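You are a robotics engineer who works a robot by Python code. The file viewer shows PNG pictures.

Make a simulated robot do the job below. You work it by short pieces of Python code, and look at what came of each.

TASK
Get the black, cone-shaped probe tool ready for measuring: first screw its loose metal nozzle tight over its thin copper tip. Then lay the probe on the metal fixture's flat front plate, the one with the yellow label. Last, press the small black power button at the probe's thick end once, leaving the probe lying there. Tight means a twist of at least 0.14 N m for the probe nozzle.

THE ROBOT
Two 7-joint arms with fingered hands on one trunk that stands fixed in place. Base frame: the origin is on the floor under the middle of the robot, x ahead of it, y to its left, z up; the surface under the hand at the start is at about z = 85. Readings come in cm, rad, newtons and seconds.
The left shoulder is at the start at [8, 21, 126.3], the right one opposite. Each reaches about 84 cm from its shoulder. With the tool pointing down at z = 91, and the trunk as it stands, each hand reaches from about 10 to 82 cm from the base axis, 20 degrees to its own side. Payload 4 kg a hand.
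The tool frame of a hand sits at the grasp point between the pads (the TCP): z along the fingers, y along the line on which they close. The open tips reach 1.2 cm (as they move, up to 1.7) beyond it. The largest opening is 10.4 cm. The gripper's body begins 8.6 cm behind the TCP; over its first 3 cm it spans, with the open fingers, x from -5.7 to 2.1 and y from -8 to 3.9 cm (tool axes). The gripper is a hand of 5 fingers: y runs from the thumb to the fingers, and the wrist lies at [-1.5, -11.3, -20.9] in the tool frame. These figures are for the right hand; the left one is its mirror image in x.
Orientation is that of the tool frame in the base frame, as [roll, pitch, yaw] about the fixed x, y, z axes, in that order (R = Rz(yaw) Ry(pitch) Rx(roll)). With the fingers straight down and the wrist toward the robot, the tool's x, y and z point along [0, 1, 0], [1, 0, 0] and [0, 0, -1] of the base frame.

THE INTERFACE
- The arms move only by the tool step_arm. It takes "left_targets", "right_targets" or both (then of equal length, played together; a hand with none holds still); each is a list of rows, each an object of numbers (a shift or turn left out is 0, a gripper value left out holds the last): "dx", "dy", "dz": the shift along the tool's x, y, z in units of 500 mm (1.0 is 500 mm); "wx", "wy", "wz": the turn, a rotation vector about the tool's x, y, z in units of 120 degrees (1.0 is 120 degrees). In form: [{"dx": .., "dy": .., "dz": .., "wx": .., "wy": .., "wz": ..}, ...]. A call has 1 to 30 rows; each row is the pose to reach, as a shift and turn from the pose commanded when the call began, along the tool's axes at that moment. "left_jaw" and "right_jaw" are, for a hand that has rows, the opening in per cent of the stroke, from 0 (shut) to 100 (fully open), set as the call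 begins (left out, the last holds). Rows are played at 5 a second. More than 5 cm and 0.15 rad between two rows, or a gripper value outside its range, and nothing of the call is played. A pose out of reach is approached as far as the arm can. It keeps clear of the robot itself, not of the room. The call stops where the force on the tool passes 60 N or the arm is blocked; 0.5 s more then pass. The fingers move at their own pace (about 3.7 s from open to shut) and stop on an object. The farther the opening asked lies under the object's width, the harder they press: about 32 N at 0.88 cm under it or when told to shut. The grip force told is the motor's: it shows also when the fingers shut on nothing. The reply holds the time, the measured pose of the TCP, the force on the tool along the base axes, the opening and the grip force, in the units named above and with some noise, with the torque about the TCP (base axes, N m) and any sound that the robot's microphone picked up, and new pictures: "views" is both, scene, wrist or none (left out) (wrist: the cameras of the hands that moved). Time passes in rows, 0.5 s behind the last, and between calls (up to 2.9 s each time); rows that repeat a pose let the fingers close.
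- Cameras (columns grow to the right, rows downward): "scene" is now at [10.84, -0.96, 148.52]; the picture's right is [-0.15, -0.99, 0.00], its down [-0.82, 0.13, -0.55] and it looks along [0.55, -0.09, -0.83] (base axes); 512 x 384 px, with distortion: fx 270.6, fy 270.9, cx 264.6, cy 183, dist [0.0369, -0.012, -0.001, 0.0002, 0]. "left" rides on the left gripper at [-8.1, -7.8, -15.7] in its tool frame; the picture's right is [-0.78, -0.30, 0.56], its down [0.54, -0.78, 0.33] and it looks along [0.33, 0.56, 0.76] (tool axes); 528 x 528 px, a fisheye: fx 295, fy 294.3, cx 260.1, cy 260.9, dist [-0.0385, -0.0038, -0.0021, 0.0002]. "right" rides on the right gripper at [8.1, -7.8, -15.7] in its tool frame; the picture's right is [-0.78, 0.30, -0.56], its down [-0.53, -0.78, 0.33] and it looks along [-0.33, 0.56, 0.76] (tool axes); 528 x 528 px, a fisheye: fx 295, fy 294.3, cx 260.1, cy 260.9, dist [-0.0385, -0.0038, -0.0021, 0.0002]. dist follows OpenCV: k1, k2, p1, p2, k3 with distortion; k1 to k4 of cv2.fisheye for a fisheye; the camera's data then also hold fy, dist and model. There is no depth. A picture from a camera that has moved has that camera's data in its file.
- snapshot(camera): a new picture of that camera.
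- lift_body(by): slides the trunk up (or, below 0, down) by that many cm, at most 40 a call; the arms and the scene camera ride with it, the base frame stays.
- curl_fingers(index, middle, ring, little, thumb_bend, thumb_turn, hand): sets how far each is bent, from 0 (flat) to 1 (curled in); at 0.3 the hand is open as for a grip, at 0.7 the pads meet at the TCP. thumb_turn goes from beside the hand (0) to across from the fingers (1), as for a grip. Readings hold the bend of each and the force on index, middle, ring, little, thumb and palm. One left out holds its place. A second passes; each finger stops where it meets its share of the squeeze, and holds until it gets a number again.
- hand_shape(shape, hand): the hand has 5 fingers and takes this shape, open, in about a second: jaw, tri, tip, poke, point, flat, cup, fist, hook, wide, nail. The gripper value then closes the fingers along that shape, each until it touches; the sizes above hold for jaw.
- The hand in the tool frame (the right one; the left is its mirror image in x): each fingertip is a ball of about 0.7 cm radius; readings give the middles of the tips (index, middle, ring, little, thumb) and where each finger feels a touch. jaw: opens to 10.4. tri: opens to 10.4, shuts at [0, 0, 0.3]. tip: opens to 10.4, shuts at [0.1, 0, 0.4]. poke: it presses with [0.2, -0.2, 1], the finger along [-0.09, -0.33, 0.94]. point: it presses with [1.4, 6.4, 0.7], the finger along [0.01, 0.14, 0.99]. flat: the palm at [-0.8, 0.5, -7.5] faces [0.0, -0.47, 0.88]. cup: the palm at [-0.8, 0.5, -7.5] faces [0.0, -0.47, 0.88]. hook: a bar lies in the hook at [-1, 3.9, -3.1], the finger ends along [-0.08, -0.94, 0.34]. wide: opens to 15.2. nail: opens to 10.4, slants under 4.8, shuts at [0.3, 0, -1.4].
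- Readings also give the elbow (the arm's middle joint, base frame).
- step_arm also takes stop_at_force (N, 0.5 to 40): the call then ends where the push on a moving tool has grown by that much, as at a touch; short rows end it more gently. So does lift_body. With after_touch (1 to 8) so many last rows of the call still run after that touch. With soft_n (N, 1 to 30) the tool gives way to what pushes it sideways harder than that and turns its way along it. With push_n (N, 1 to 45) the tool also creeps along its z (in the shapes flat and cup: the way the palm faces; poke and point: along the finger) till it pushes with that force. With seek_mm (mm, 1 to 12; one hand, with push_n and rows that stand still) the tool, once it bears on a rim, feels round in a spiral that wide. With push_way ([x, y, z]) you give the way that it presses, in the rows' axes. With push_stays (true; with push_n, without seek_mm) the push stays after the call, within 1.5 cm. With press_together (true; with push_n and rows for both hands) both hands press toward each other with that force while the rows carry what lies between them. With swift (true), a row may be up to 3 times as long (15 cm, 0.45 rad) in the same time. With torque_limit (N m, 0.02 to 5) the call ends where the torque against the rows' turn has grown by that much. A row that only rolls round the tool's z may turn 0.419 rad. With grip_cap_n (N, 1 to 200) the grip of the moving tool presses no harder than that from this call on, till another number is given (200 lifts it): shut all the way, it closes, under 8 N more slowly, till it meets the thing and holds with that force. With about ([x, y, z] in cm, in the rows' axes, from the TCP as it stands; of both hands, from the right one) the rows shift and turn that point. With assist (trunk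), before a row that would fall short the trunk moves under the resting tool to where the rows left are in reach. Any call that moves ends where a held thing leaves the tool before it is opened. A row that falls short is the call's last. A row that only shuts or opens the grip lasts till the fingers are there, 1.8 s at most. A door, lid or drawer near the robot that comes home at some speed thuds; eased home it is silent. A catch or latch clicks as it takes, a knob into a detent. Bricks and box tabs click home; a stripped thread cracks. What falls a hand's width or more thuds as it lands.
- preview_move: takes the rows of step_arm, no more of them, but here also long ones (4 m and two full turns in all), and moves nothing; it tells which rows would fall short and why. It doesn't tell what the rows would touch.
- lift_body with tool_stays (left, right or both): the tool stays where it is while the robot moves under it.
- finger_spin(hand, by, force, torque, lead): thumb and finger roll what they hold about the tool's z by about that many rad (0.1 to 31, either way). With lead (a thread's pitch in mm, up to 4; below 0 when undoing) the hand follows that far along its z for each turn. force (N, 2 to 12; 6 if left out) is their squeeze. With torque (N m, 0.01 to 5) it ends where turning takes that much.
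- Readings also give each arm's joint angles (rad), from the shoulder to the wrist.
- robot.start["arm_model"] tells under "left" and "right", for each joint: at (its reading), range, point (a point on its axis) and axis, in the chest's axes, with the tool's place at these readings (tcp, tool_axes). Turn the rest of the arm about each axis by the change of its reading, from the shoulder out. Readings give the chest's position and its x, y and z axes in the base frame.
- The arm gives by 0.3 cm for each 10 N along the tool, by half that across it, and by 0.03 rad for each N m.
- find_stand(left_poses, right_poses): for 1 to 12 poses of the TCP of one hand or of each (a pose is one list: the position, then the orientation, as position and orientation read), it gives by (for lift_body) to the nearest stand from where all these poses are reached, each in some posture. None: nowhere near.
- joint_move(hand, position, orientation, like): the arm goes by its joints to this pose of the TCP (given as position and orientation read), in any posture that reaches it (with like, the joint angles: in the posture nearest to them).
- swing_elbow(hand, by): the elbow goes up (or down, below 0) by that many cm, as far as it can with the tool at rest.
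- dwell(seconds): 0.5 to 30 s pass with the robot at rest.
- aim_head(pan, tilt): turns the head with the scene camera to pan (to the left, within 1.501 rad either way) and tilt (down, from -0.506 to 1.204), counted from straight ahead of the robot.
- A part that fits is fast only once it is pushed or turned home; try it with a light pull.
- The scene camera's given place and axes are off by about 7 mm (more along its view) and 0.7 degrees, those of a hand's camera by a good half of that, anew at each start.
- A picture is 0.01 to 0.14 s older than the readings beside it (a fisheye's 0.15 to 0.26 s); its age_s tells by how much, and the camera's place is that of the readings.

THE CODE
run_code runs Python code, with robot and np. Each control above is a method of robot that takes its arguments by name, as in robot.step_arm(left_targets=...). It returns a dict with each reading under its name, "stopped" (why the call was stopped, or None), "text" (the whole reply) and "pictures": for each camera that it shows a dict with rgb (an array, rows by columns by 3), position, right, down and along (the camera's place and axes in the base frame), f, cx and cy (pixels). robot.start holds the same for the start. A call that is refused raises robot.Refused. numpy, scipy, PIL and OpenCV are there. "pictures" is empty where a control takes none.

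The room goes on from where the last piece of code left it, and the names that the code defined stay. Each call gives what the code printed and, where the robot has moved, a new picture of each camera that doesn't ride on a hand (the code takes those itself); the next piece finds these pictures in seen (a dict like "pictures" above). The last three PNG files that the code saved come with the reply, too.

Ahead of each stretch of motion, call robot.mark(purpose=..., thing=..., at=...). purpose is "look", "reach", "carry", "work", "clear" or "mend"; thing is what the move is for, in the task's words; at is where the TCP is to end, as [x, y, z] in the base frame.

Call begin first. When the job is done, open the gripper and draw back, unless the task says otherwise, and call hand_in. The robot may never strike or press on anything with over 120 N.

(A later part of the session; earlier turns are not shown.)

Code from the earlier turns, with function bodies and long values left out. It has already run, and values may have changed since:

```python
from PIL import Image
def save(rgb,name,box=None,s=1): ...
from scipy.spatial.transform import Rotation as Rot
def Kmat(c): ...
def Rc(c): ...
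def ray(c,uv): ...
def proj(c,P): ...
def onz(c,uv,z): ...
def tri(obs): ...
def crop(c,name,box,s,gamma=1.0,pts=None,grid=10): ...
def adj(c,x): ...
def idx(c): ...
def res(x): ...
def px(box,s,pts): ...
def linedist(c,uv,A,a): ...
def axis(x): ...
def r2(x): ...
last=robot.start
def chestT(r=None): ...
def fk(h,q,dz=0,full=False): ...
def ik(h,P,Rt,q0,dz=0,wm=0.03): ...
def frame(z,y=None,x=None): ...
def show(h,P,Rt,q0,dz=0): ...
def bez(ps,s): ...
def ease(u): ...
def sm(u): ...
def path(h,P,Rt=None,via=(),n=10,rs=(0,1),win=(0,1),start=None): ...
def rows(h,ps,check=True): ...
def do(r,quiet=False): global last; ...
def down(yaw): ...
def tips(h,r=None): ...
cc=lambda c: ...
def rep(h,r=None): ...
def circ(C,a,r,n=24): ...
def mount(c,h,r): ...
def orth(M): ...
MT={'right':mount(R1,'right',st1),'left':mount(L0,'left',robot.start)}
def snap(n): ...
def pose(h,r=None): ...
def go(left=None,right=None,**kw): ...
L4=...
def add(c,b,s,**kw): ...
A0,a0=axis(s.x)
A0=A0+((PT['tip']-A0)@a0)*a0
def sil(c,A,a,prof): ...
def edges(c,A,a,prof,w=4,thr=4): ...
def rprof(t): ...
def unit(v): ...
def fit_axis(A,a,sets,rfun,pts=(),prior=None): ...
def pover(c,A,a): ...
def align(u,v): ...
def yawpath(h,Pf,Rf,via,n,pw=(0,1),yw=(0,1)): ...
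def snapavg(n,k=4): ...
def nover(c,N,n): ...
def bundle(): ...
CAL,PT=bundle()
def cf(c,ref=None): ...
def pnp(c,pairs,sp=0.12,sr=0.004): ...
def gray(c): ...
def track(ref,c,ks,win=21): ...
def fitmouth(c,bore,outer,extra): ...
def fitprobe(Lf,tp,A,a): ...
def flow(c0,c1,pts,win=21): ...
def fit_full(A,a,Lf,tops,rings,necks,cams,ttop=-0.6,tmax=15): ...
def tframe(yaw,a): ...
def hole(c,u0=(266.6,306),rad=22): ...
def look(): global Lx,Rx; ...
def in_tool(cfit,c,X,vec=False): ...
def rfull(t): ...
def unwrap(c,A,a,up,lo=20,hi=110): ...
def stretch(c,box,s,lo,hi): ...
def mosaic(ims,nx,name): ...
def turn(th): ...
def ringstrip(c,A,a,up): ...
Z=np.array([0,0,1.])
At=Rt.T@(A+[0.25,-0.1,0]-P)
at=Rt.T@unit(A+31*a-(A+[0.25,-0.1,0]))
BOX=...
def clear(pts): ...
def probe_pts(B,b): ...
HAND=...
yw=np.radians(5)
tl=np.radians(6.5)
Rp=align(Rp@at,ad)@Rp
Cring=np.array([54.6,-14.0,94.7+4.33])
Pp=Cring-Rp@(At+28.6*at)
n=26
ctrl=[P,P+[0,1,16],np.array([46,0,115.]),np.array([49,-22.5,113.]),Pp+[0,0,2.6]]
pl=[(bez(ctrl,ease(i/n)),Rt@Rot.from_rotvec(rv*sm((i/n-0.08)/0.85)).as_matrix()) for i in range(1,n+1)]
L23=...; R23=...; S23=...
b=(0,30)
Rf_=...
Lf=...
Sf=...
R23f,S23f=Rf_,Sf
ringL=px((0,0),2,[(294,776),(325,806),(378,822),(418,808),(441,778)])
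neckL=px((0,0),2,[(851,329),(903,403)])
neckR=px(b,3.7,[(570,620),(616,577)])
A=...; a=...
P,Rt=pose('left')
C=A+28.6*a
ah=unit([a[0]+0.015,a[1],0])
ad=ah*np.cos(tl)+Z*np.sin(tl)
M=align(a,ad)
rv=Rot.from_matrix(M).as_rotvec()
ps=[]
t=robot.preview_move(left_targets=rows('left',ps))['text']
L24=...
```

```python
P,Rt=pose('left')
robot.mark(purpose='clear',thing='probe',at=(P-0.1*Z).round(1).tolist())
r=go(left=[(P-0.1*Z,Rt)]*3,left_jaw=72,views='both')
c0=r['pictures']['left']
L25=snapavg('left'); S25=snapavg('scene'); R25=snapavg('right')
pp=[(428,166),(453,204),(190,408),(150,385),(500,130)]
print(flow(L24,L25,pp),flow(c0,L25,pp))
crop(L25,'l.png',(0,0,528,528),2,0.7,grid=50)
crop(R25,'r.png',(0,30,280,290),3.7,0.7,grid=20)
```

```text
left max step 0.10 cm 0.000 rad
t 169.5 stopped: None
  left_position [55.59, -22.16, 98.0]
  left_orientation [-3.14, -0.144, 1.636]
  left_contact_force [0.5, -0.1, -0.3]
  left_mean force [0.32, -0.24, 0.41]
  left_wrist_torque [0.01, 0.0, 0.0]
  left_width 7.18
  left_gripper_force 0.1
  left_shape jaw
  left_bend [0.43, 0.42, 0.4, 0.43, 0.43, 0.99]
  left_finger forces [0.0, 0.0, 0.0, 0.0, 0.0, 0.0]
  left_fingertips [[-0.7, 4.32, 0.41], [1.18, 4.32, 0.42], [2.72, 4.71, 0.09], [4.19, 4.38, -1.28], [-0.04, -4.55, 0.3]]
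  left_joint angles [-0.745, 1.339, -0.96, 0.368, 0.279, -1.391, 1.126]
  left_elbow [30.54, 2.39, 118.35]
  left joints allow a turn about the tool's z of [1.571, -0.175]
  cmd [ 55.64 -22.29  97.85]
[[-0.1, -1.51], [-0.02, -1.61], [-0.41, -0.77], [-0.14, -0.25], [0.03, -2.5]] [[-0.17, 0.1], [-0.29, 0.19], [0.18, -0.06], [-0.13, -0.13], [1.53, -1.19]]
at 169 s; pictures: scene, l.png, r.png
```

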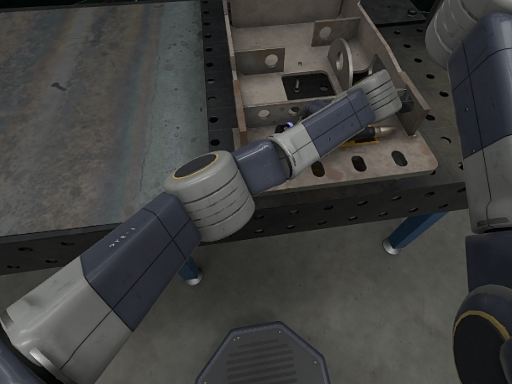

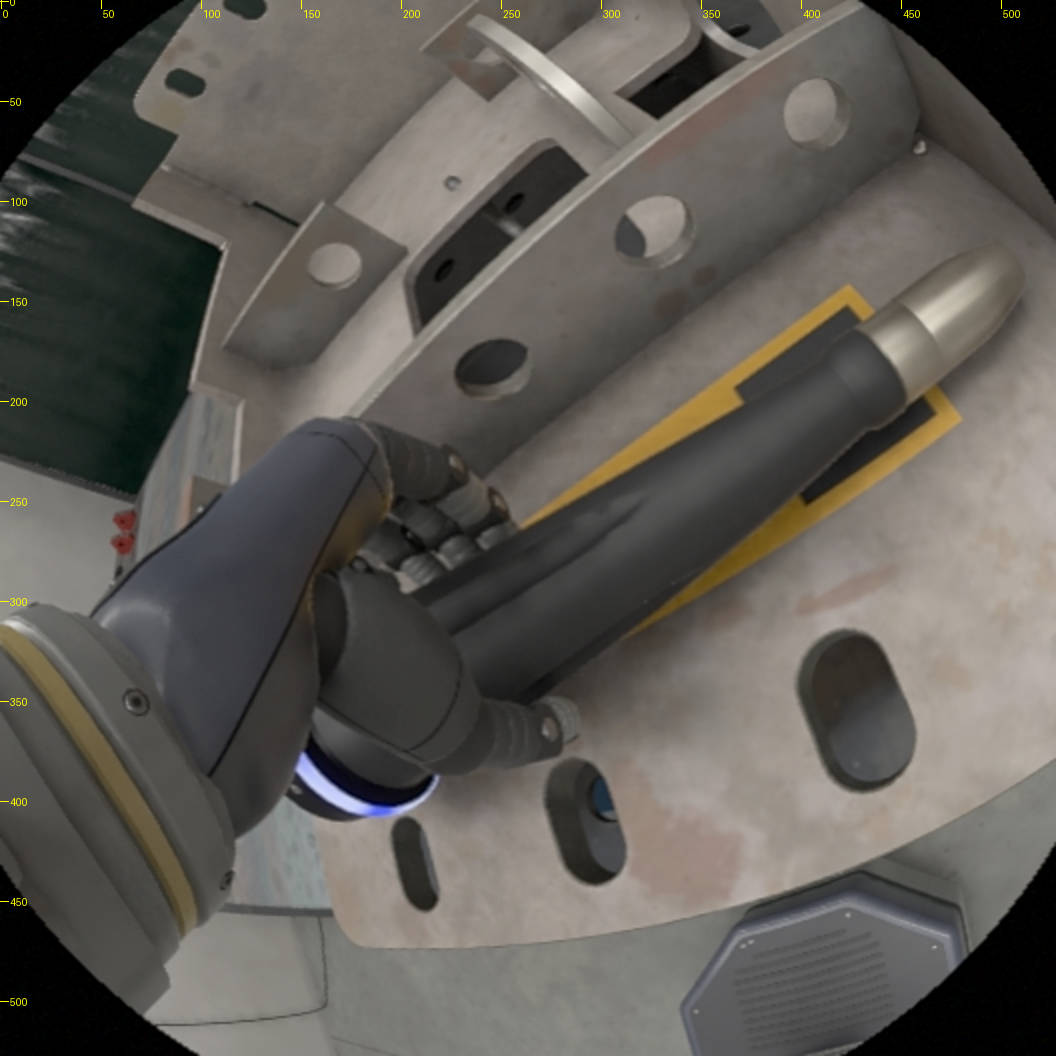

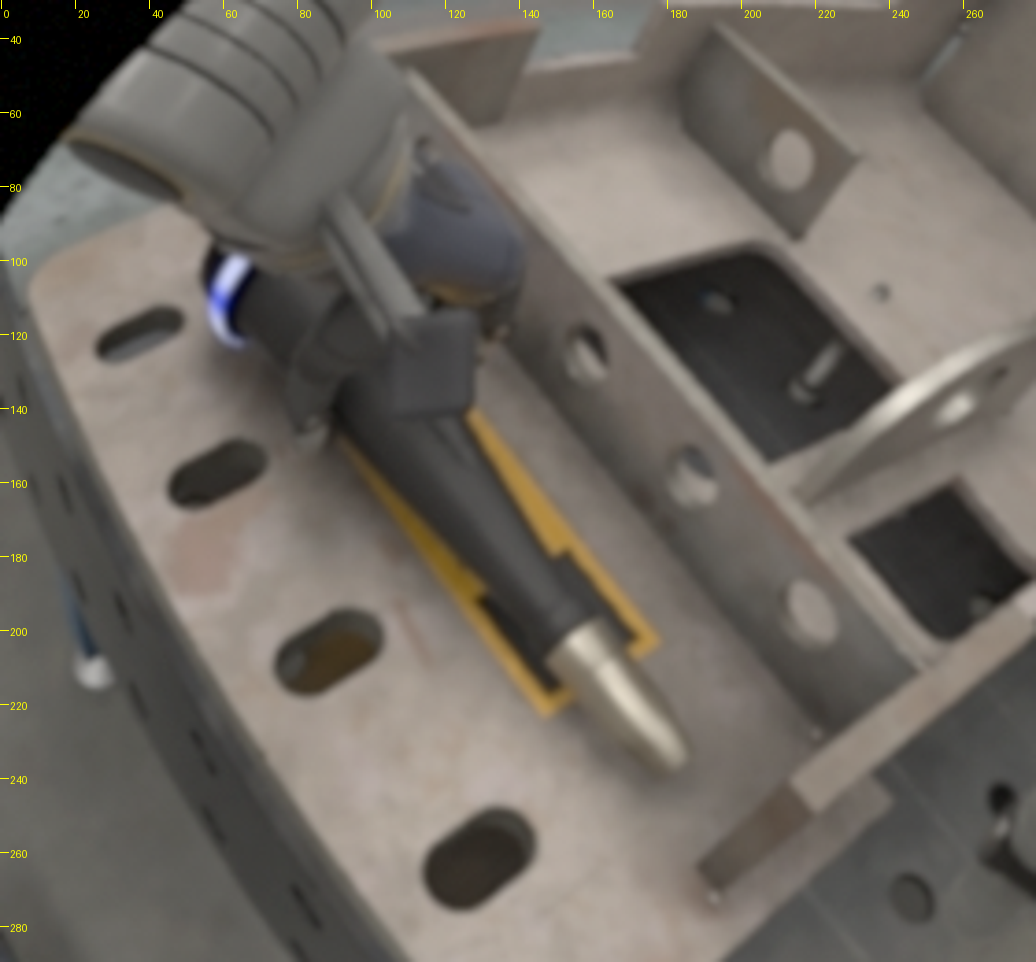

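```python
def pk(yaw,tilt):
    h=np.array([np.cos(np.radians(yaw)),np.sin(np.radians(yaw)),0]); t=np.radians(tilt)
    return frame(h*np.sin(t)-Z*np.cos(t),y=h*np.cos(t)+Z*np.sin(t))
P,Rt=pose('left'); H=np.array([54.3,-10.5,108.5])
pl=path('left',H,pk(-75,22),via=[P+[-0.5,0,11],H+[0,-5,1.5]],n=18,rs=(0.12,1))
A=np.array([57.4,-42.6,95.85]); a=ad
pp_=np.vstack([circ(A+t*a,a,rfull(t)) for t in np.arange(10,31.4,0.7)])
FT=np.array([[-0.7,4.4,.4],[1.2,4.4,.4],[2.7,4.6,0],[4.2,4.4,-1.3],[0,-4.5,.3]])
print([round(float(np.min(np.linalg.norm((FT@r_.T+p)[:,None]-pp_,axis=2))),1) for p,r_ in pl]); print(np.min([clear(HAND@r_.T+p) for p,r_ in pl],0))
t=robot.preview_move(left_targets=rows('left',pl))['text']; print(t)
```

```text
[1.9, 1.9, 2.2, 2.9, 3.8, 4.7, 5.2, 4.9, 4.7, 4.7, 5.0, 5.0, 5.2, 5.6, 6.0, 6.4, 6.4, 6.3]
[ 2.2  2.7 21.2  3.  11.8]
left max step 1.48 cm 0.162 rad
every row is in reach
left fingertips at the last pose, as now bent (base frame): [[54.7, -14.5, 109.8], [56.5, -14.1, 109.8], [58.1, -13.9, 110.2], [59.3, -12.7, 111.4], [53.3, -6.4, 106.6]]
at 169 s; pictures: scene
```

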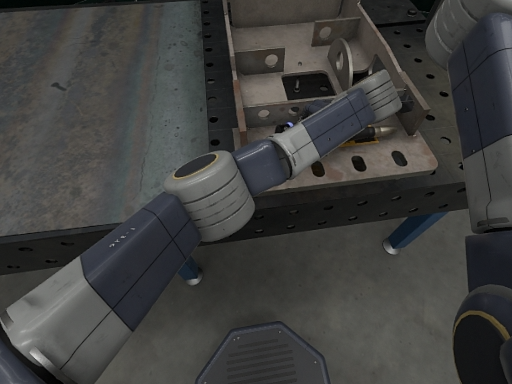

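```python
pl=path('left',H,pk(-75,22),via=[P+[-0.5,0,11],H+[0,-5,1.5]],n=20,rs=(0.1,1))
robot.mark(purpose='reach',thing='power button at the thick end of the probe',at=H.tolist())
r=go(left=pl)
L26=snapavg('left',8); S26=snapavg('scene',8); R26=snapavg('right',8)
crop(L26,'l.png',(0,0,528,528),2,0.6,grid=50)
crop(R26,'r.png',(0,30,280,290),3.7,0.7,grid=20)
crop(S26,'a.png',(240,90,420,190),6,0.6,grid=20)
```

```text
left max step 1.33 cm 0.143 rad
t 174.4 stopped: None
  left_position [54.33, -10.43, 108.49]
  left_orientation [2.76, 0.004, 0.263]
  left_contact_force [0.0, 0.3, 0.0]
  left_wrist_torque [0.0, -0.01, -0.01]
  left_width 7.41
  left_gripper_force 0.0
  left_shape jaw
  left_bend [0.41, 0.41, 0.41, 0.43, 0.42, 0.99]
  left_finger forces [0.1, 0.0, 0.1, 0.1, 0.1, 0.1]
  left_fingertips [[-0.6, 4.36, 0.38], [1.09, 4.45, 0.36], [2.7, 4.62, -0.04], [4.19, 4.5, -1.32], [-0.04, -4.55, 0.3]]
  left_joint angles [0.154, 1.007, -0.787, 1.332, 1.274, -1.154, -0.564]
  left_elbow [32.0, 25.87, 108.9]
  left joints allow a turn about the tool's z of [1.571, -2.269]
  cmd [ 54.3 -10.5 108.5]
at 174 s; pictures: scene, l.png, r.png, a.png
```

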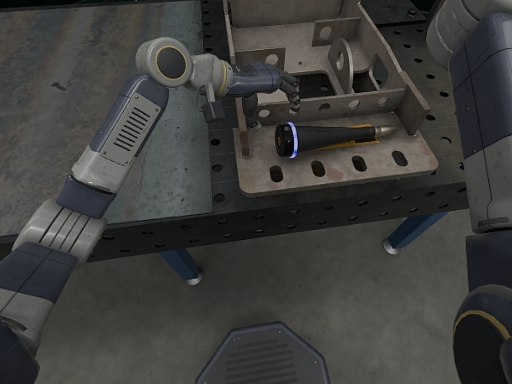

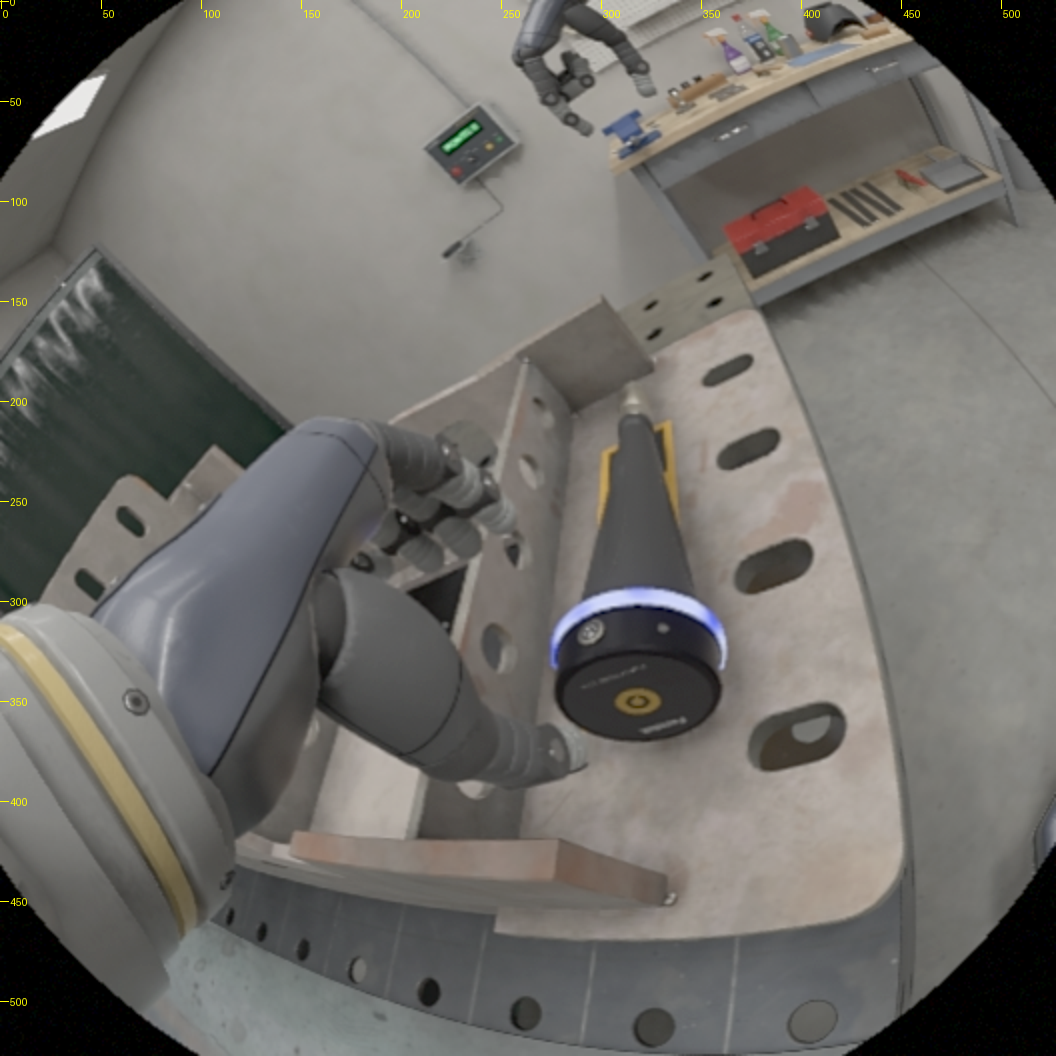

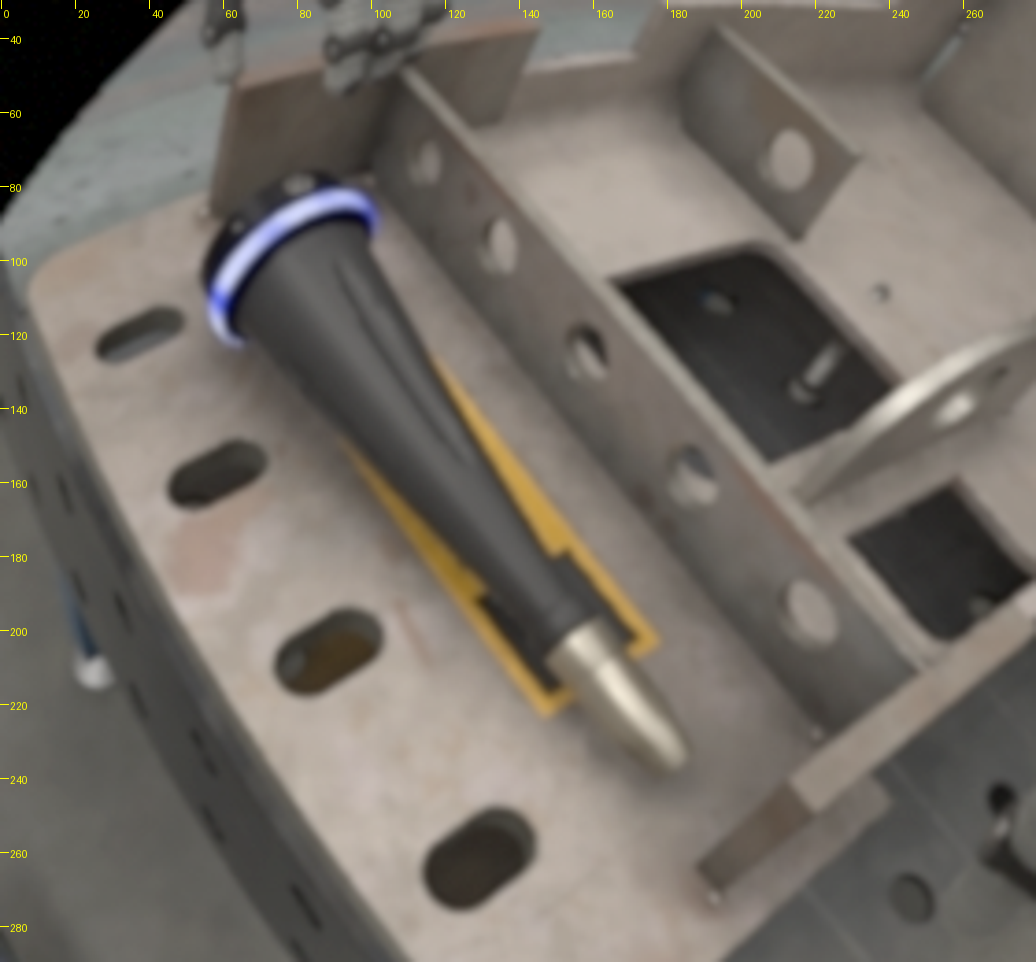

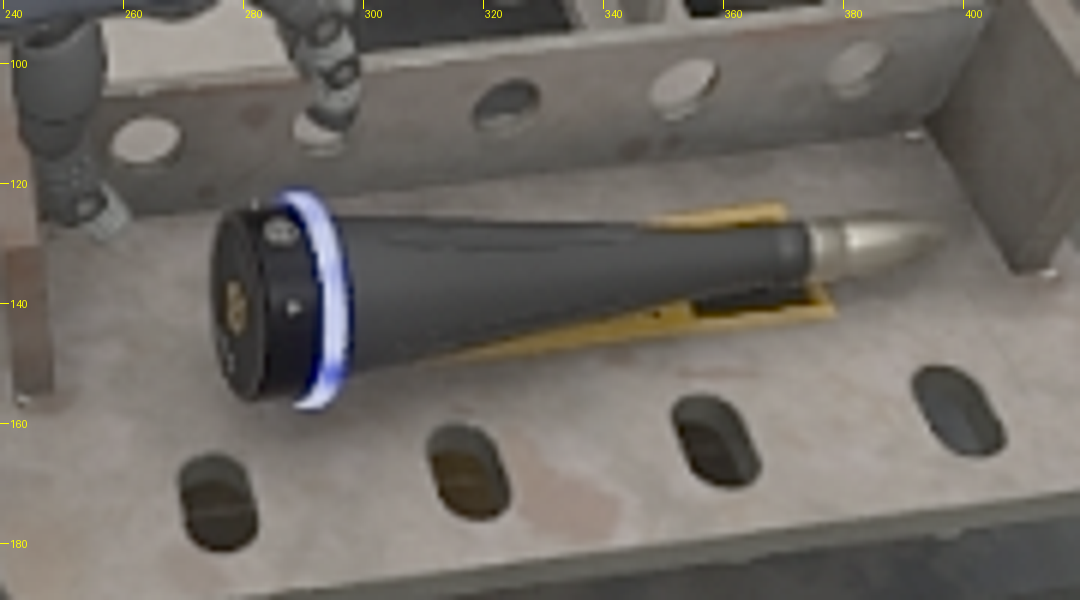

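```python
crop(L26,'l.png',(268,285,372,380),10,0.6)
crop(S26,'a.png',(266,112,310,165),16,0.6,grid=5)
crop(L26,'t.png',(208,48,264,96),14,1.0,grid=0).rotate(-36,expand=True,resample=Image.BICUBIC).save('t.png')
```

```text
at 174 s; pictures: l.png, a.png, t.png
```

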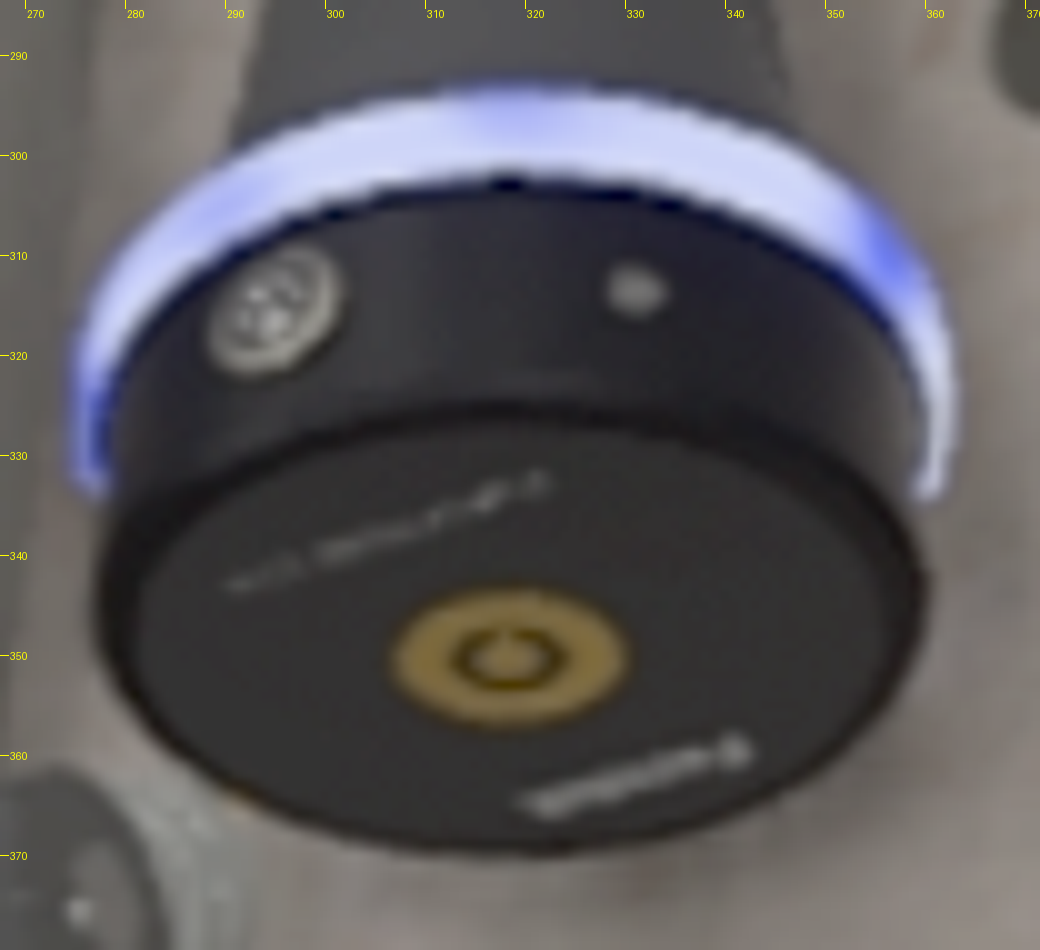

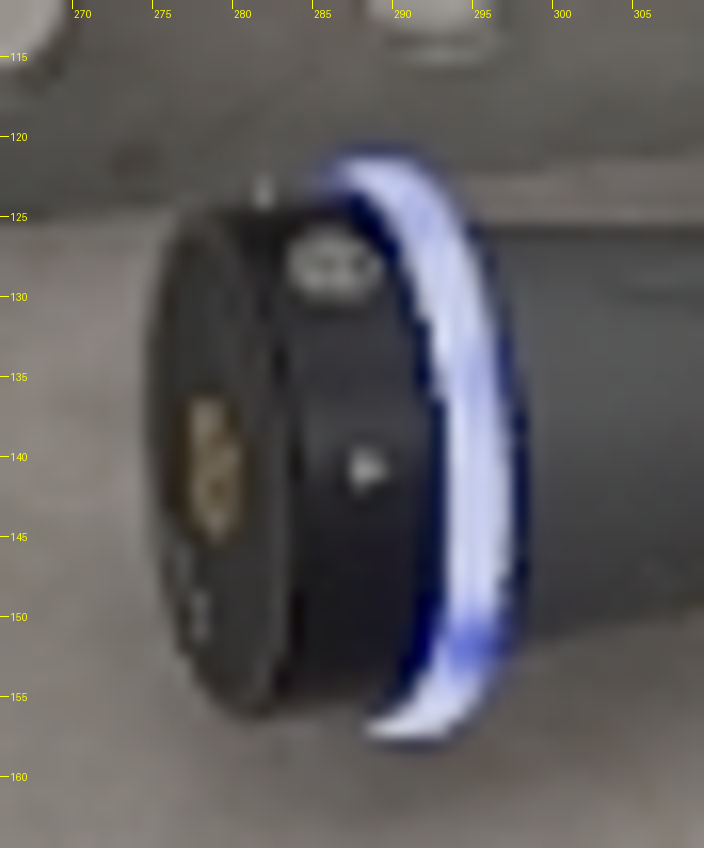

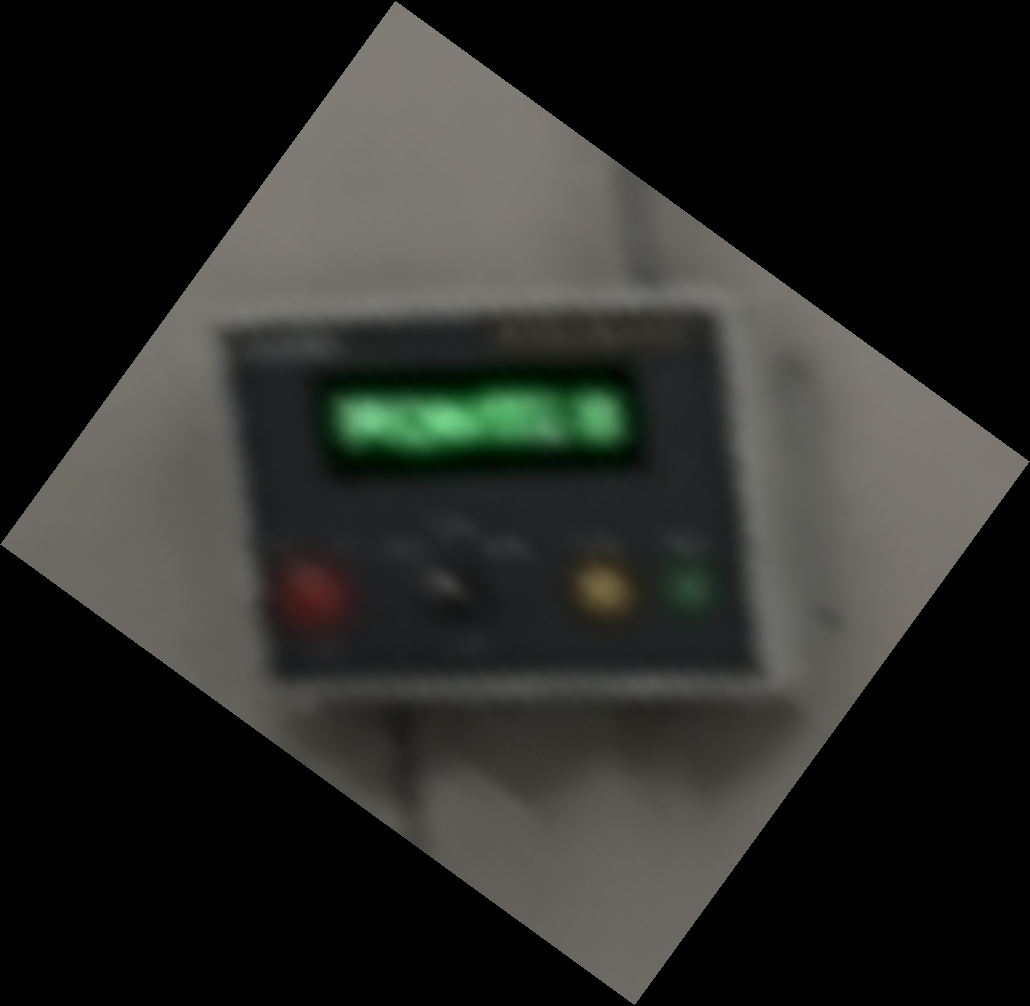

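```python
Lf=pnp(L26,[(PT[k],px((0,0),2,[p])[0]) for k,p in dict(slot1=(797,735),slot2=(773,566),slot3=(748,448),slot4=(727,370),label_nr=(671,421),weld=(671,899)).items()])
Sf=pnp(S26,track(S23f,S26,['slot2','slot3','slot4'],15)+[(PT['slot1'],px((240,90),6,[(218,502)])[0])])
Rf_=pnp(R26,track(R23f,R26,['slot1','slot2','slot3','slot4'],31))
L26f,S26f,R26f=Lf,Sf,Rf_
bL=px((268,285),10,[(510,658)])[0]; bS=px((266,112),16,[(212,469)])[0]
B,e=tri([(Lf,bL),(Sf,bS)]); print('button',B,e)
print('disc',tri([(Lf,px((268,285),10,[(275,310)])[0]),(Sf,px((266,112),16,[(333,265)])[0]),(Rf_,px((0,30),3.7,[(299,185)])[0])]))
T,e=tri([(Rf_,px((0,30),3.7,[(675,762)])[0]),(Sf,px((240,90),6,[(937,238)])[0])]); print('nozzle end',T,e,np.linalg.norm(B-T)); a=unit(B-T); print(a)
A=B-31.4*a
def boxpts(lo,hi,n=4): return np.array(np.meshgrid(*[np.linspace(l,h,n) for l,h in zip(lo,hi)])).reshape(3,-1).T
fist=boxpts((0.9,-1,-7.3),(5.0,3.3,-2.0)); fist[:,2]-=0.2*(fist[:,0]-0.9)
body=[(p,0.8) for p in fist]+[(p,1.0) for p in boxpts((-1.3,-4.5,-11),(1.5,-1,-4),3)]
body+=[(np.array([x,2.6-8*s,-7.8-5.2*s]),1.6+s) for x in (-0.5,1.7,3.9) for s in np.linspace(0,1,5)]+[(np.array([1.5,-7-4.3*s,-15-5.9*s]),4.6) for s in (0,.5,1)]+[(np.array([-8.1,-7.8,-16.5]),3)]
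SH={'poke':(np.array([-0.26,0.03,0.34]),unit([0.09,-0.33,0.94]),[((-0.41,0.6,-1.26),.9),((-0.7,2.6,-2.8),1.05),((-0.9,2.6,-7.3),1.3)]),
    'point':(np.array([-1.4,6.3,0.0]),unit([0,0.14,0.99]),[((-1.4,6.05,-1.7),.9),((-1.3,5.3,-4.2),1.05),((-0.9,2.6,-7.3),1.3)])}
def boxd(X): return np.min([np.linalg.norm(np.maximum(0,np.maximum(np.array(lo)-X,X-np.array(hi))),axis=1) for lo,hi in BOX],0)
def probed(X):
    t=(X-A)@a; r_=np.linalg.norm(X-A-t[:,None]*a,axis=1); return np.minimum(np.hypot(np.maximum(0,t-31.4),np.maximum(0,r_-3.8)),np.hypot(np.maximum(0,t-29),np.maximum(0,r_-4.4)))
Rnow=pose('left')[1]
for nm,(tc,fd,fl) in SH.items():
    X=np.array([p for p,_ in body+fl[1:]],float); Rr_=np.array([r_ for _,r_ in body+fl[1:]]); out=[]
    for yaw in range(-130,20,5):
      for tilt in range(0,95,5):
        for roll in range(-70,75,10):
            R_=pk(yaw,tilt)@Rot.from_rotvec([0,0,np.radians(roll)]).as_matrix(); ob=np.degrees(np.arccos(-(R_@fd)@a))
            if ob>48: continue
            p=B+0.7*a-R_@tc; W=X@R_.T+p; cl=(boxd(W)-Rr_).min(); cp=(probed(W)-Rr_).min()
            if cl>1.2 and cp>1.0:
                rot=np.degrees(Rot.from_matrix(Rnow.T@R_).magnitude()); out.append((round(ob+0.35*rot-4*min(cl,2.5),1),yaw,tilt,roll,round(ob),round(cl,1),round(cp,1),round(rot),(p+R_@[1.5,-11.3,-20.9]).round(0).tolist()))
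    print(nm)
    for o in sorted(out)[:8]: print('  ',*o)
```

```text
pnp [ 0.049  0.197 -0.224 -0.002  0.001 -0.   ] 6.3
[[-0.0, 0.20000000298023224], [0.0, 0.30000001192092896], [0.10000000149011612, 0.20000000298023224]]
pnp [ 0.003 -0.007  0.005  0.    -0.    -0.   ] 0.1
[[0.20000000298023224, -1.2000000476837158], [0.699999988079071, -1.899999976158142], [0.30000001192092896, -2.0999999046325684], [0.10000000149011612, -2.299999952316284]]
pnp [ 0.02   0.137 -0.033 -0.004 -0.001 -0.   ] 1.9
button [ 54.82 -11.51  99.18] [0.0, 0.0]
disc (array([ 54.92, -13.11, 103.11]), [0.03, 0.03, 0.01])
nozzle end [ 56.77 -42.78  96.41] [0.1, 0.1] 31.452953756364444
[-0.06199736  0.99418326  0.08806804]
poke
point
at 174 s; pictures: none, as the robot has not moved
```

```python
Rs=Rot.random(60000,random_state=0).as_matrix(); RES={}
for nm,(tc,fd,fl) in SH.items():
    X=np.array([p for p,_ in body+fl[1:]],float); Rr_=np.array([r_ for _,r_ in body+fl[1:]]); out=[]
    for R_ in Rs:
        ob=np.degrees(np.arccos(-(R_@fd)@a))
        if ob>62: continue
        p=B+0.7*a-R_@tc; W=X@R_.T+p; cl=(boxd(W)-Rr_).min(); cp=(probed(W)-Rr_).min()
        if cl>0.9 and cp>0.6:
            rot=np.degrees(Rot.from_matrix(Rnow.T@R_).magnitude()); w=p+R_@[1.5,-11.3,-20.9]
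            if np.linalg.norm(w-[8,21,126.3])<58: out.append((round(ob+0.25*rot-4*min(cl,2.5),1),round(ob),round(cl,1),round(cp,1),round(rot),w.round(0).tolist(),R_[:,0].round(2).tolist(),(R_@fd).round(2).tolist(),R_))
    out.sort(key=lambda o:o[0]); RES[nm]=out; print(nm,len(out))
    for o in out[:8]: print('  ',*o[:-1])
    print('  low rot'); 
    for o in sorted(out,key=lambda o:o[4])[:4]: print('  ',*o[:-1])
```

```text
poke 38
   52.3 12 1.1 1.2 179 [46.0, 2.0, 118.0] [-0.93, -0.34, -0.11] [0.27, -0.96, -0.07]
   54.5 16 1.4 0.9 176 [46.0, 1.0, 119.0] [-0.91, -0.41, -0.08] [0.33, -0.94, -0.13]
   54.7 16 1.1 1.1 171 [48.0, 3.0, 118.0] [-0.9, -0.42, 0.05] [0.34, -0.94, -0.05]
   55.2 17 1.2 0.9 172 [47.0, 1.0, 119.0] [-0.9, -0.44, 0.01] [0.35, -0.93, -0.12]
   55.3 17 1.3 0.8 174 [47.0, 0.0, 119.0] [-0.9, -0.42, -0.05] [0.34, -0.93, -0.16]
   56.2 17 1.0 1.3 173 [47.0, 4.0, 116.0] [-0.92, -0.4, 0.03] [0.32, -0.95, 0.05]
   56.5 19 1.1 0.7 166 [49.0, 1.0, 119.0] [-0.87, -0.48, 0.1] [0.38, -0.91, -0.15]
   57.1 18 0.9 0.9 171 [46.0, -3.0, 120.0] [-0.94, -0.24, -0.24] [0.22, -0.91, -0.34]
  low rot
   67.0 40 1.0 0.7 123 [33.0, -9.0, 109.0] [-0.4, 0.37, -0.84] [0.4, -0.69, -0.6]
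   64.9 38 1.1 0.7 126 [33.0, -8.0, 110.0] [-0.47, 0.32, -0.82] [0.36, -0.72, -0.59]
   69.8 42 1.0 0.6 128 [37.0, -9.0, 115.0] [-0.64, 0.38, -0.66] [0.19, -0.68, -0.71]
   66.1 39 1.3 0.7 129 [34.0, -9.0, 112.0] [-0.54, 0.3, -0.78] [0.34, -0.71, -0.62]
point 1013
   31.9 4 1.1 2.3 130 [40.0, 10.0, 110.0] [-0.66, 0.07, -0.75] [0.07, -0.99, -0.16]
   32.8 2 1.2 2.4 143 [43.0, 11.0, 111.0] [-0.82, 0.01, -0.57] [0.04, -1.0, -0.07]
   33.0 5 0.9 2.3 128 [40.0, 10.0, 110.0] [-0.63, 0.09, -0.77] [0.07, -0.98, -0.17]
   33.2 4 1.4 2.2 139 [42.0, 10.0, 112.0] [-0.78, 0.04, -0.62] [0.08, -0.98, -0.16]
   33.9 5 1.1 2.0 132 [39.0, 9.0, 110.0] [-0.66, 0.02, -0.75] [0.13, -0.98, -0.15]
   34.6 7 1.5 2.1 135 [41.0, 9.0, 112.0] [-0.74, 0.07, -0.67] [0.09, -0.98, -0.2]
   34.8 5 1.5 2.0 143 [40.0, 10.0, 110.0] [-0.77, -0.08, -0.63] [0.15, -0.99, -0.06]
   34.9 6 0.9 2.6 129 [43.0, 12.0, 110.0] [-0.68, 0.12, -0.72] [-0.04, -0.99, -0.13]
  low rot
   64.3 53 1.1 2.4 62 [36.0, 5.0, 111.0] [0.27, 0.85, -0.45] [0.28, -0.51, -0.81]
   66.6 57 1.6 2.1 65 [34.0, 3.0, 111.0] [0.21, 0.89, -0.41] [0.33, -0.46, -0.82]
   67.7 56 1.3 2.1 66 [34.0, 3.0, 111.0] [0.19, 0.89, -0.42] [0.36, -0.47, -0.81]
   68.4 56 1.1 2.1 67 [33.0, 2.0, 110.0] [0.2, 0.88, -0.42] [0.39, -0.47, -0.8]
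at 174 s; pictures: none, as the robot has not moved
```

```python
from scipy.optimize import minimize
tc,fd,fl=SH['point']; X=np.array([p for p,_ in body+fl[1:]],float); Rr_=np.array([r_ for _,r_ in body+fl[1:]])
def ev(R_,back=0):
    p=B+(0.7+back)*a-R_@tc; W=X@R_.T+p; dd=boxd(W)-Rr_
    return np.degrees(np.arccos(-(R_@fd)@a)),dd.min(),(probed(W)-Rr_).min(),np.degrees(Rot.from_matrix(Rnow.T@R_).magnitude()),p,X[dd.argmin()],W[dd.argmin()]
SOL=[]
for wrot in (0.2,0.6,1.0):
    def cost(v):
        R_=Rot.from_rotvec(v).as_matrix(); ob,cl,cp,rot=ev(R_)[:4]; cl=min(cl,ev(R_,1.2)[1]+0.3)
        return max(ob,15)+0.02*max(ob-25,0)**2+wrot*rot-40*min(cl,1.8)
    best=min((minimize(cost,Rot.from_matrix(o[-1]).as_rotvec(),method='Nelder-Mead') for o in RES['point'][::100]),key=lambda s:s.fun)
    R_=Rot.from_rotvec(best.x).as_matrix(); e=ev(R_); SOL.append(R_)
    print(wrot,np.round(e[:4],1),e[4].round(1),e[5].round(1),e[6].round(1),'back',round(ev(R_,1.2)[1],1),'finger',(R_@fd).round(2),'x',R_[:,0].round(2),'cam',(e[4]+R_@MT['left'][0]).round(0))
    show('left',e[4],R_,last['left_joint angles'])
```

```text
0.2 [ 16.5   1.8   1.2 144.3] [ 49.7 -12.3 103. ] [ 5.   3.3 -2.8] [47.5 -9.7 97.3] back 1.5 finger [ 0.33 -0.93 -0.15] x [-0.73 -0.15 -0.67] cam [ 47.   3. 115.]
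left [ 49.7 -12.3 103. ] q [-0.36  0.26 -0.17  1.75  0.37 -0.99  1.94] err 0.0 elbow [14. 19. 97.] wrist [ 36.   5. 111.]
0.6 [44.7  1.8  2.8 74.6] [48.6 -9.2 98.3] [ 5.  -1.  -2.8] [48.1 -3.5 97.3] back 1.6 finger [ 0.09 -0.64 -0.76] x [ 0.07  0.77 -0.64] cam [ 41.  -5. 115.]
left [48.6 -9.2 98.3] q [ 0.12  0.43 -0.72  1.72  0.4  -1.12  0.84] err 0.0 elbow [19. 23. 98.] wrist [ 38.   6. 113.]
1.0 [44.5  1.8  2.8 75.2] [48.6 -9.2 98.3] [ 1.7  2.6 -7.8] [ 51.7  -3.2 103.2] back 1.6 finger [ 0.09 -0.64 -0.76] x [ 0.06  0.76 -0.64] cam [ 41.  -5. 116.]
left [48.6 -9.2 98.3] q [ 0.12  0.43 -0.72  1.72  0.39 -1.12  0.85] err 0.0 elbow [19. 23. 98.] wrist [ 38.   6. 113.]
at 174 s; pictures: none, as the robot has not moved
```

```python
def cost(v):
    R_=Rot.from_rotvec(v).as_matrix(); ob,cl,cp,rot=ev(R_)[:4]; cl=min(cl,ev(R_,1.2)[1]+0.1)
    return max(ob,10)+0.15*rot-40*min(cl,1.6)-20*min(cp,1.8)
Rb_=Rot.from_rotvec(minimize(cost,Rot.from_matrix(SOL[0]).as_rotvec(),method='Nelder-Mead').x).as_matrix()
e=ev(Rb_,1.2); print(np.round(e[:4],1),e[4].round(1),(Rb_@fd).round(2),Rb_.round(2)); Pb=e[4]
P,Rt=pose('left'); rv=Rot.from_matrix(Rt.T@Rb_).as_rotvec(); n=27
Xa=np.vstack([X,tc,fl[0][0]]); Ra=np.r_[Rr_,0.7,0.9]
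def mk(v): return [(bez([P,v[:3],v[3:6],Pb],ease(i/n)),Rt@Rot.from_rotvec(rv*sm(i/n/0.82)).as_matrix()) for i in range(1,n+1)]
def cls(pl): return np.array([[(boxd(Xa@r_.T+p)-Ra).min(),(probed(Xa@r_.T+p)-Ra).min()] for p,r_ in pl])
def pc(v):
    pl=mk(v); L_=np.linalg.norm(np.diff([P]+[p for p,_ in pl],axis=0),axis=1).sum(); return (np.maximum(0,2.6-cls(pl))**2).sum()*3+0.15*L_
v=minimize(pc,np.r_[P+[-4,1,0],Pb+[-1,0.5,4]],method='Powell').x; pl=mk(v); print(v.round(1)); print(cls(pl).T.round(1))
print([(p+r_@tc).round(0).tolist() for p,r_ in pl[::3]])
print(robot.preview_move(left_targets=rows('left',pl+[(Pb-2*a,Rb_)]))['text'])
```

```text
[ 16.3   1.5   2.4 143.7] [ 49.5 -11.  103. ] [ 0.34 -0.93 -0.12] [[-0.71  0.66  0.25]
 [-0.16  0.18 -0.97]
 [-0.69 -0.73 -0.02]]
[ 58.4 -14.8 106.4  20.9  14.1 115.3]
[[ 5.8  5.5  5.3  5.   4.4  3.7  3.   2.6  2.8  2.8  3.5  5.5  7.8  8.5  9.3 10.  10.   9.7  9.1  8.1  7.   5.8  4.4  3.4  2.7  2.1  1.5]
 [ 6.7  6.6  6.4  6.2  6.1  6.2  6.4  6.7  7.1  7.5  8.   9.  10.2 11.6 12.8 13.7 14.2 14.1 13.5 12.3 10.8  8.9  6.8  5.   3.4  2.2  1.2]]
[[55.0, -17.0, 111.0], [56.0, -16.0, 111.0], [57.0, -15.0, 111.0], [54.0, -10.0, 111.0], [50.0, -5.0, 110.0], [46.0, -1.0, 109.0], [45.0, -0.0, 106.0], [48.0, -3.0, 103.0], [52.0, -8.0, 100.0]]
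left max step 2.35 cm 0.141 rad
every row is in reach
left fingertips at the last pose, as now bent (base frame): [[53.1, -12.3, 100.1], [51.9, -12.6, 98.9], [50.8, -12.4, 97.7], [49.4, -11.4, 96.8], [46.8, -14.0, 106.2]]
at 174 s; pictures: scene
```

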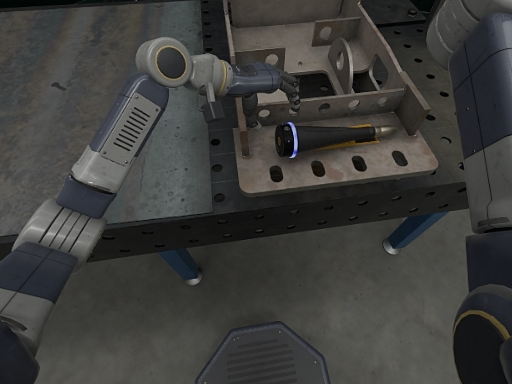

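```python
def pc(v):
    pl=mk(v); L_=np.linalg.norm(np.diff([P]+[p for p,_ in pl],axis=0),axis=1).sum(); need=np.minimum(2.6,1.2+0.25*np.arange(n)[::-1])[:,None]
    return (np.maximum(0,need-cls(pl))**2).sum()*5+0.3*L_+0.01*((v-v0)**2).sum()
v0=np.r_[P+[-5,1,1],Pb+[-2,2,3]]
v=minimize(pc,v0,method='Nelder-Mead').x; pl=mk(v); print(v.round(1)); print(cls(pl).T.round(1))
print([(p+r_@tc).round(0).tolist() for p,r_ in pl[::3]])
t=robot.preview_move(left_targets=rows('left',pl+[(Pb-2*a,Rb_)]))['text']; print(t)
if t.startswith('every row') and cls(pl).min()>1.1:
    robot.mark(purpose='reach',thing='power button at the thick end of the probe',at=Pb.round(1).tolist())
    r=do(robot.hand_shape(shape='point',hand='left'),True); rep('left')
    Lx=snapavg('left'); Sx=snapavg('scene')
    crop(Lx,'l.png',(100,180,400,440),3.5,0.6,grid=20,pts=proj(cc(Lx),tips('left')))
    crop(Sx,'a.png',(190,40,330,170),7,0.6,grid=20)
```

```text
[ 48.5 -11.5 109.1  43.6  -6.7 108.3]
[[5.9 5.8 5.8 5.3 4.7 4.2 3.7 3.4 3.4 3.1 2.6 2.6 3.  3.9 4.5 3.7 3.1 2.7 2.5 2.6 2.6 2.6 2.3 2.  1.8 1.6 1.5]
 [6.9 6.9 6.8 6.8 6.8 6.7 6.5 6.3 5.9 5.7 5.7 5.7 5.3 4.7 4.2 3.7 3.3 3.1 2.9 2.9 2.7 2.5 2.2 1.9 1.6 1.4 1.2]]
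[[55.0, -16.0, 111.0], [55.0, -16.0, 112.0], [55.0, -15.0, 112.0], [55.0, -13.0, 111.0], [54.0, -11.0, 109.0], [53.0, -9.0, 106.0], [53.0, -8.0, 103.0], [53.0, -9.0, 101.0], [54.0, -9.0, 100.0]]
left max step 2.00 cm 0.141 rad
every row is in reach
left fingertips at the last pose, as now bent (base frame): [[53.1, -12.3, 100.1], [51.9, -12.6, 98.9], [50.8, -12.4, 97.7], [49.4, -11.4, 96.8], [46.8, -14.0, 106.2]]
t 176.0 stopped: None
  left_position [54.34, -10.41, 108.5]
  left_orientation [2.761, 0.002, 0.266]
  left_contact_force [0.3, -0.1, 0.0]
  left_wrist_torque [0.03, 0.0, 0.0]
  left_width 0.01
  left_gripper_force 0.1
  left_shape point
  left_bend [0.26, 0.99, 0.96, 0.96, 0.98, 0.59]
  left_finger forces [0.1, 0.1, 0.1, 0.0, 0.0, 0.0]
  left_fingertips [[-1.38, 6.69, -0.26], [0.92, -0.62, -5.52], [2.52, -1.05, -5.64], [3.78, -1.15, -6.14], [-1.91, 3.25, -2.76]]
  left_joint angles [0.154, 1.007, -0.787, 1.332, 1.274, -1.154, -0.564]
  left_elbow [32.0, 25.87, 108.9]
at 176 s; pictures: scene, l.png, a.png
```

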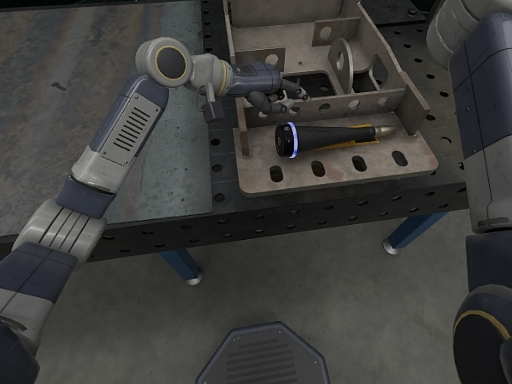

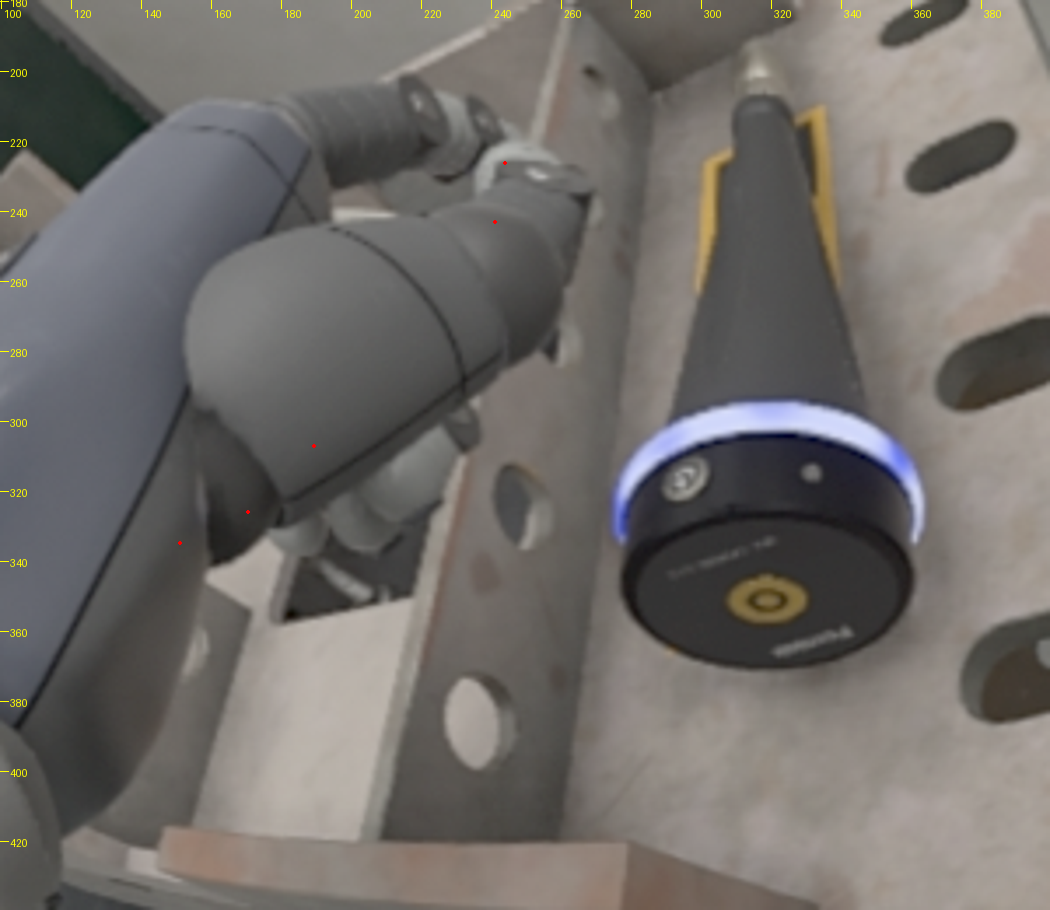

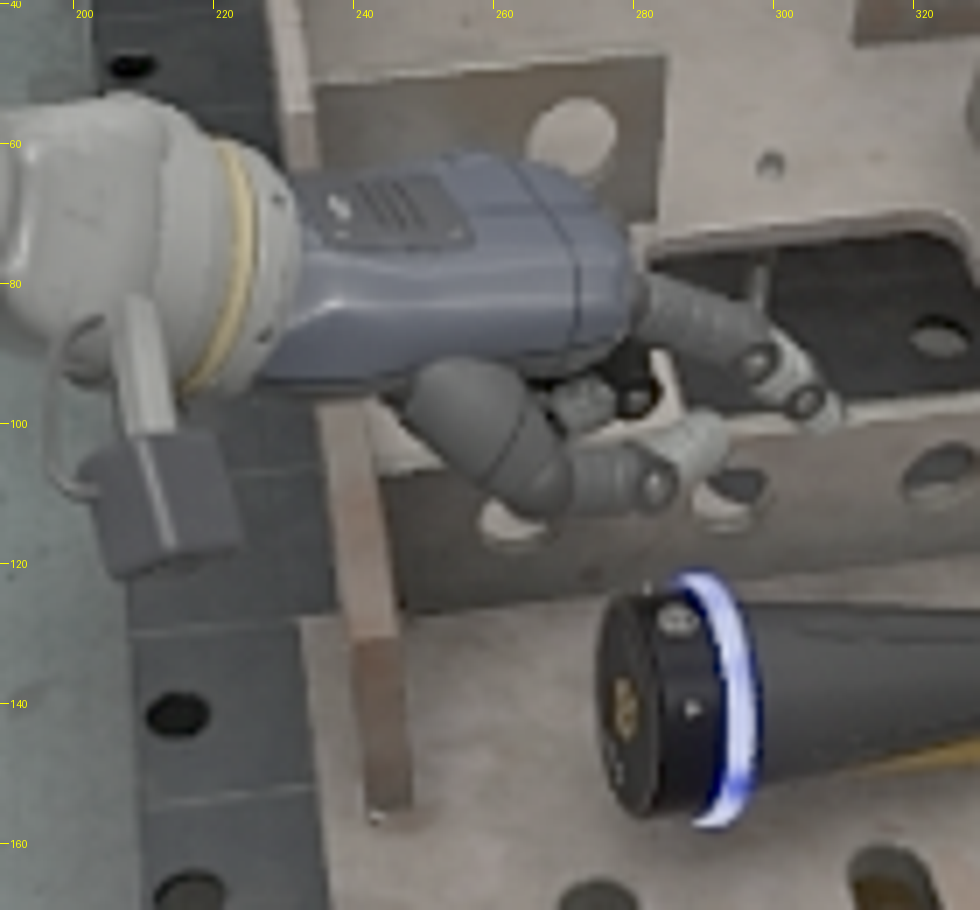

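```python
tc=np.array([-1.39,6.5,-0.13]); Pb=B+1.9*a-Rb_@tc
Xa=np.vstack([X,tc,[-1.4,6.3,-1.8],[-1.9,3.25,-2.76],[-2,1.5,-2.6],[-2,-1,-4.5]]); Ra=np.r_[Rr_,0.7,0.9,0.85,1.0,1.3]
pl=mk(v); print(cls(pl).T.round(1))
r=go(left=pl)
L27=snapavg('left',8); S27=snapavg('scene',8); R27=snapavg('right')
crop(L27,'l.png',(0,0,528,528),2,0.6,grid=50,pts=proj(cc(L27),np.r_[tips('left')[:1],[B]]))
crop(S27,'a.png',(220,105,320,190),10,0.6,pts=proj(S26f,np.r_[tips('left')[:1],[B]]))
crop(R27,'r.png',(0,30,140,150),7,0.7,grid=20)
```

```text
[[5.9 5.8 5.8 5.3 4.7 4.2 3.7 3.4 3.4 3.1 2.6 2.6 3.  3.9 4.5 3.7 3.  2.6 2.4 2.5 2.5 2.6 2.4 2.1 1.9 1.8 1.7]
 [6.9 6.9 6.8 6.8 6.8 6.7 6.5 6.3 5.9 5.7 5.7 5.7 5.4 4.8 4.2 3.7 3.4 3.1 3.  2.9 2.8 2.6 2.2 1.9 1.6 1.4 1.2]]
left max step 0.66 cm 0.141 rad
t 181.8 stopped: None
  left_position [49.59, -11.21, 103.2]
  left_orientation [-1.602, 0.757, -2.918]
  left_contact_force [0.5, 0.6, 0.5]
  left_wrist_torque [0.0, 0.01, -0.01]
  left_width 9.61
  left_gripper_force 0.0
  left_shape point
  left_bend [0.29, 1.0, 1.0, 1.0, 0.99, 0.87]
  left_finger forces [0.0, 0.0, 0.0, 0.0, 0.1, 0.0]
  left_fingertips [[-1.42, 6.17, -0.01], [1.0, -0.68, -5.7], [2.54, -1.03, -6.25], [3.7, -0.98, -6.7], [-1.81, 3.15, -2.71]]
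  left_joint angles [0.019, 0.25, -0.569, 1.785, 0.422, -0.925, 1.977]
  left_elbow [13.57, 22.29, 96.86]
  left joints allow a turn about the tool's z of [0.698, -1.92]
  cmd [ 49.45 -11.18 103.12]
at 182 s; pictures: scene, l.png, a.png, r.png
```

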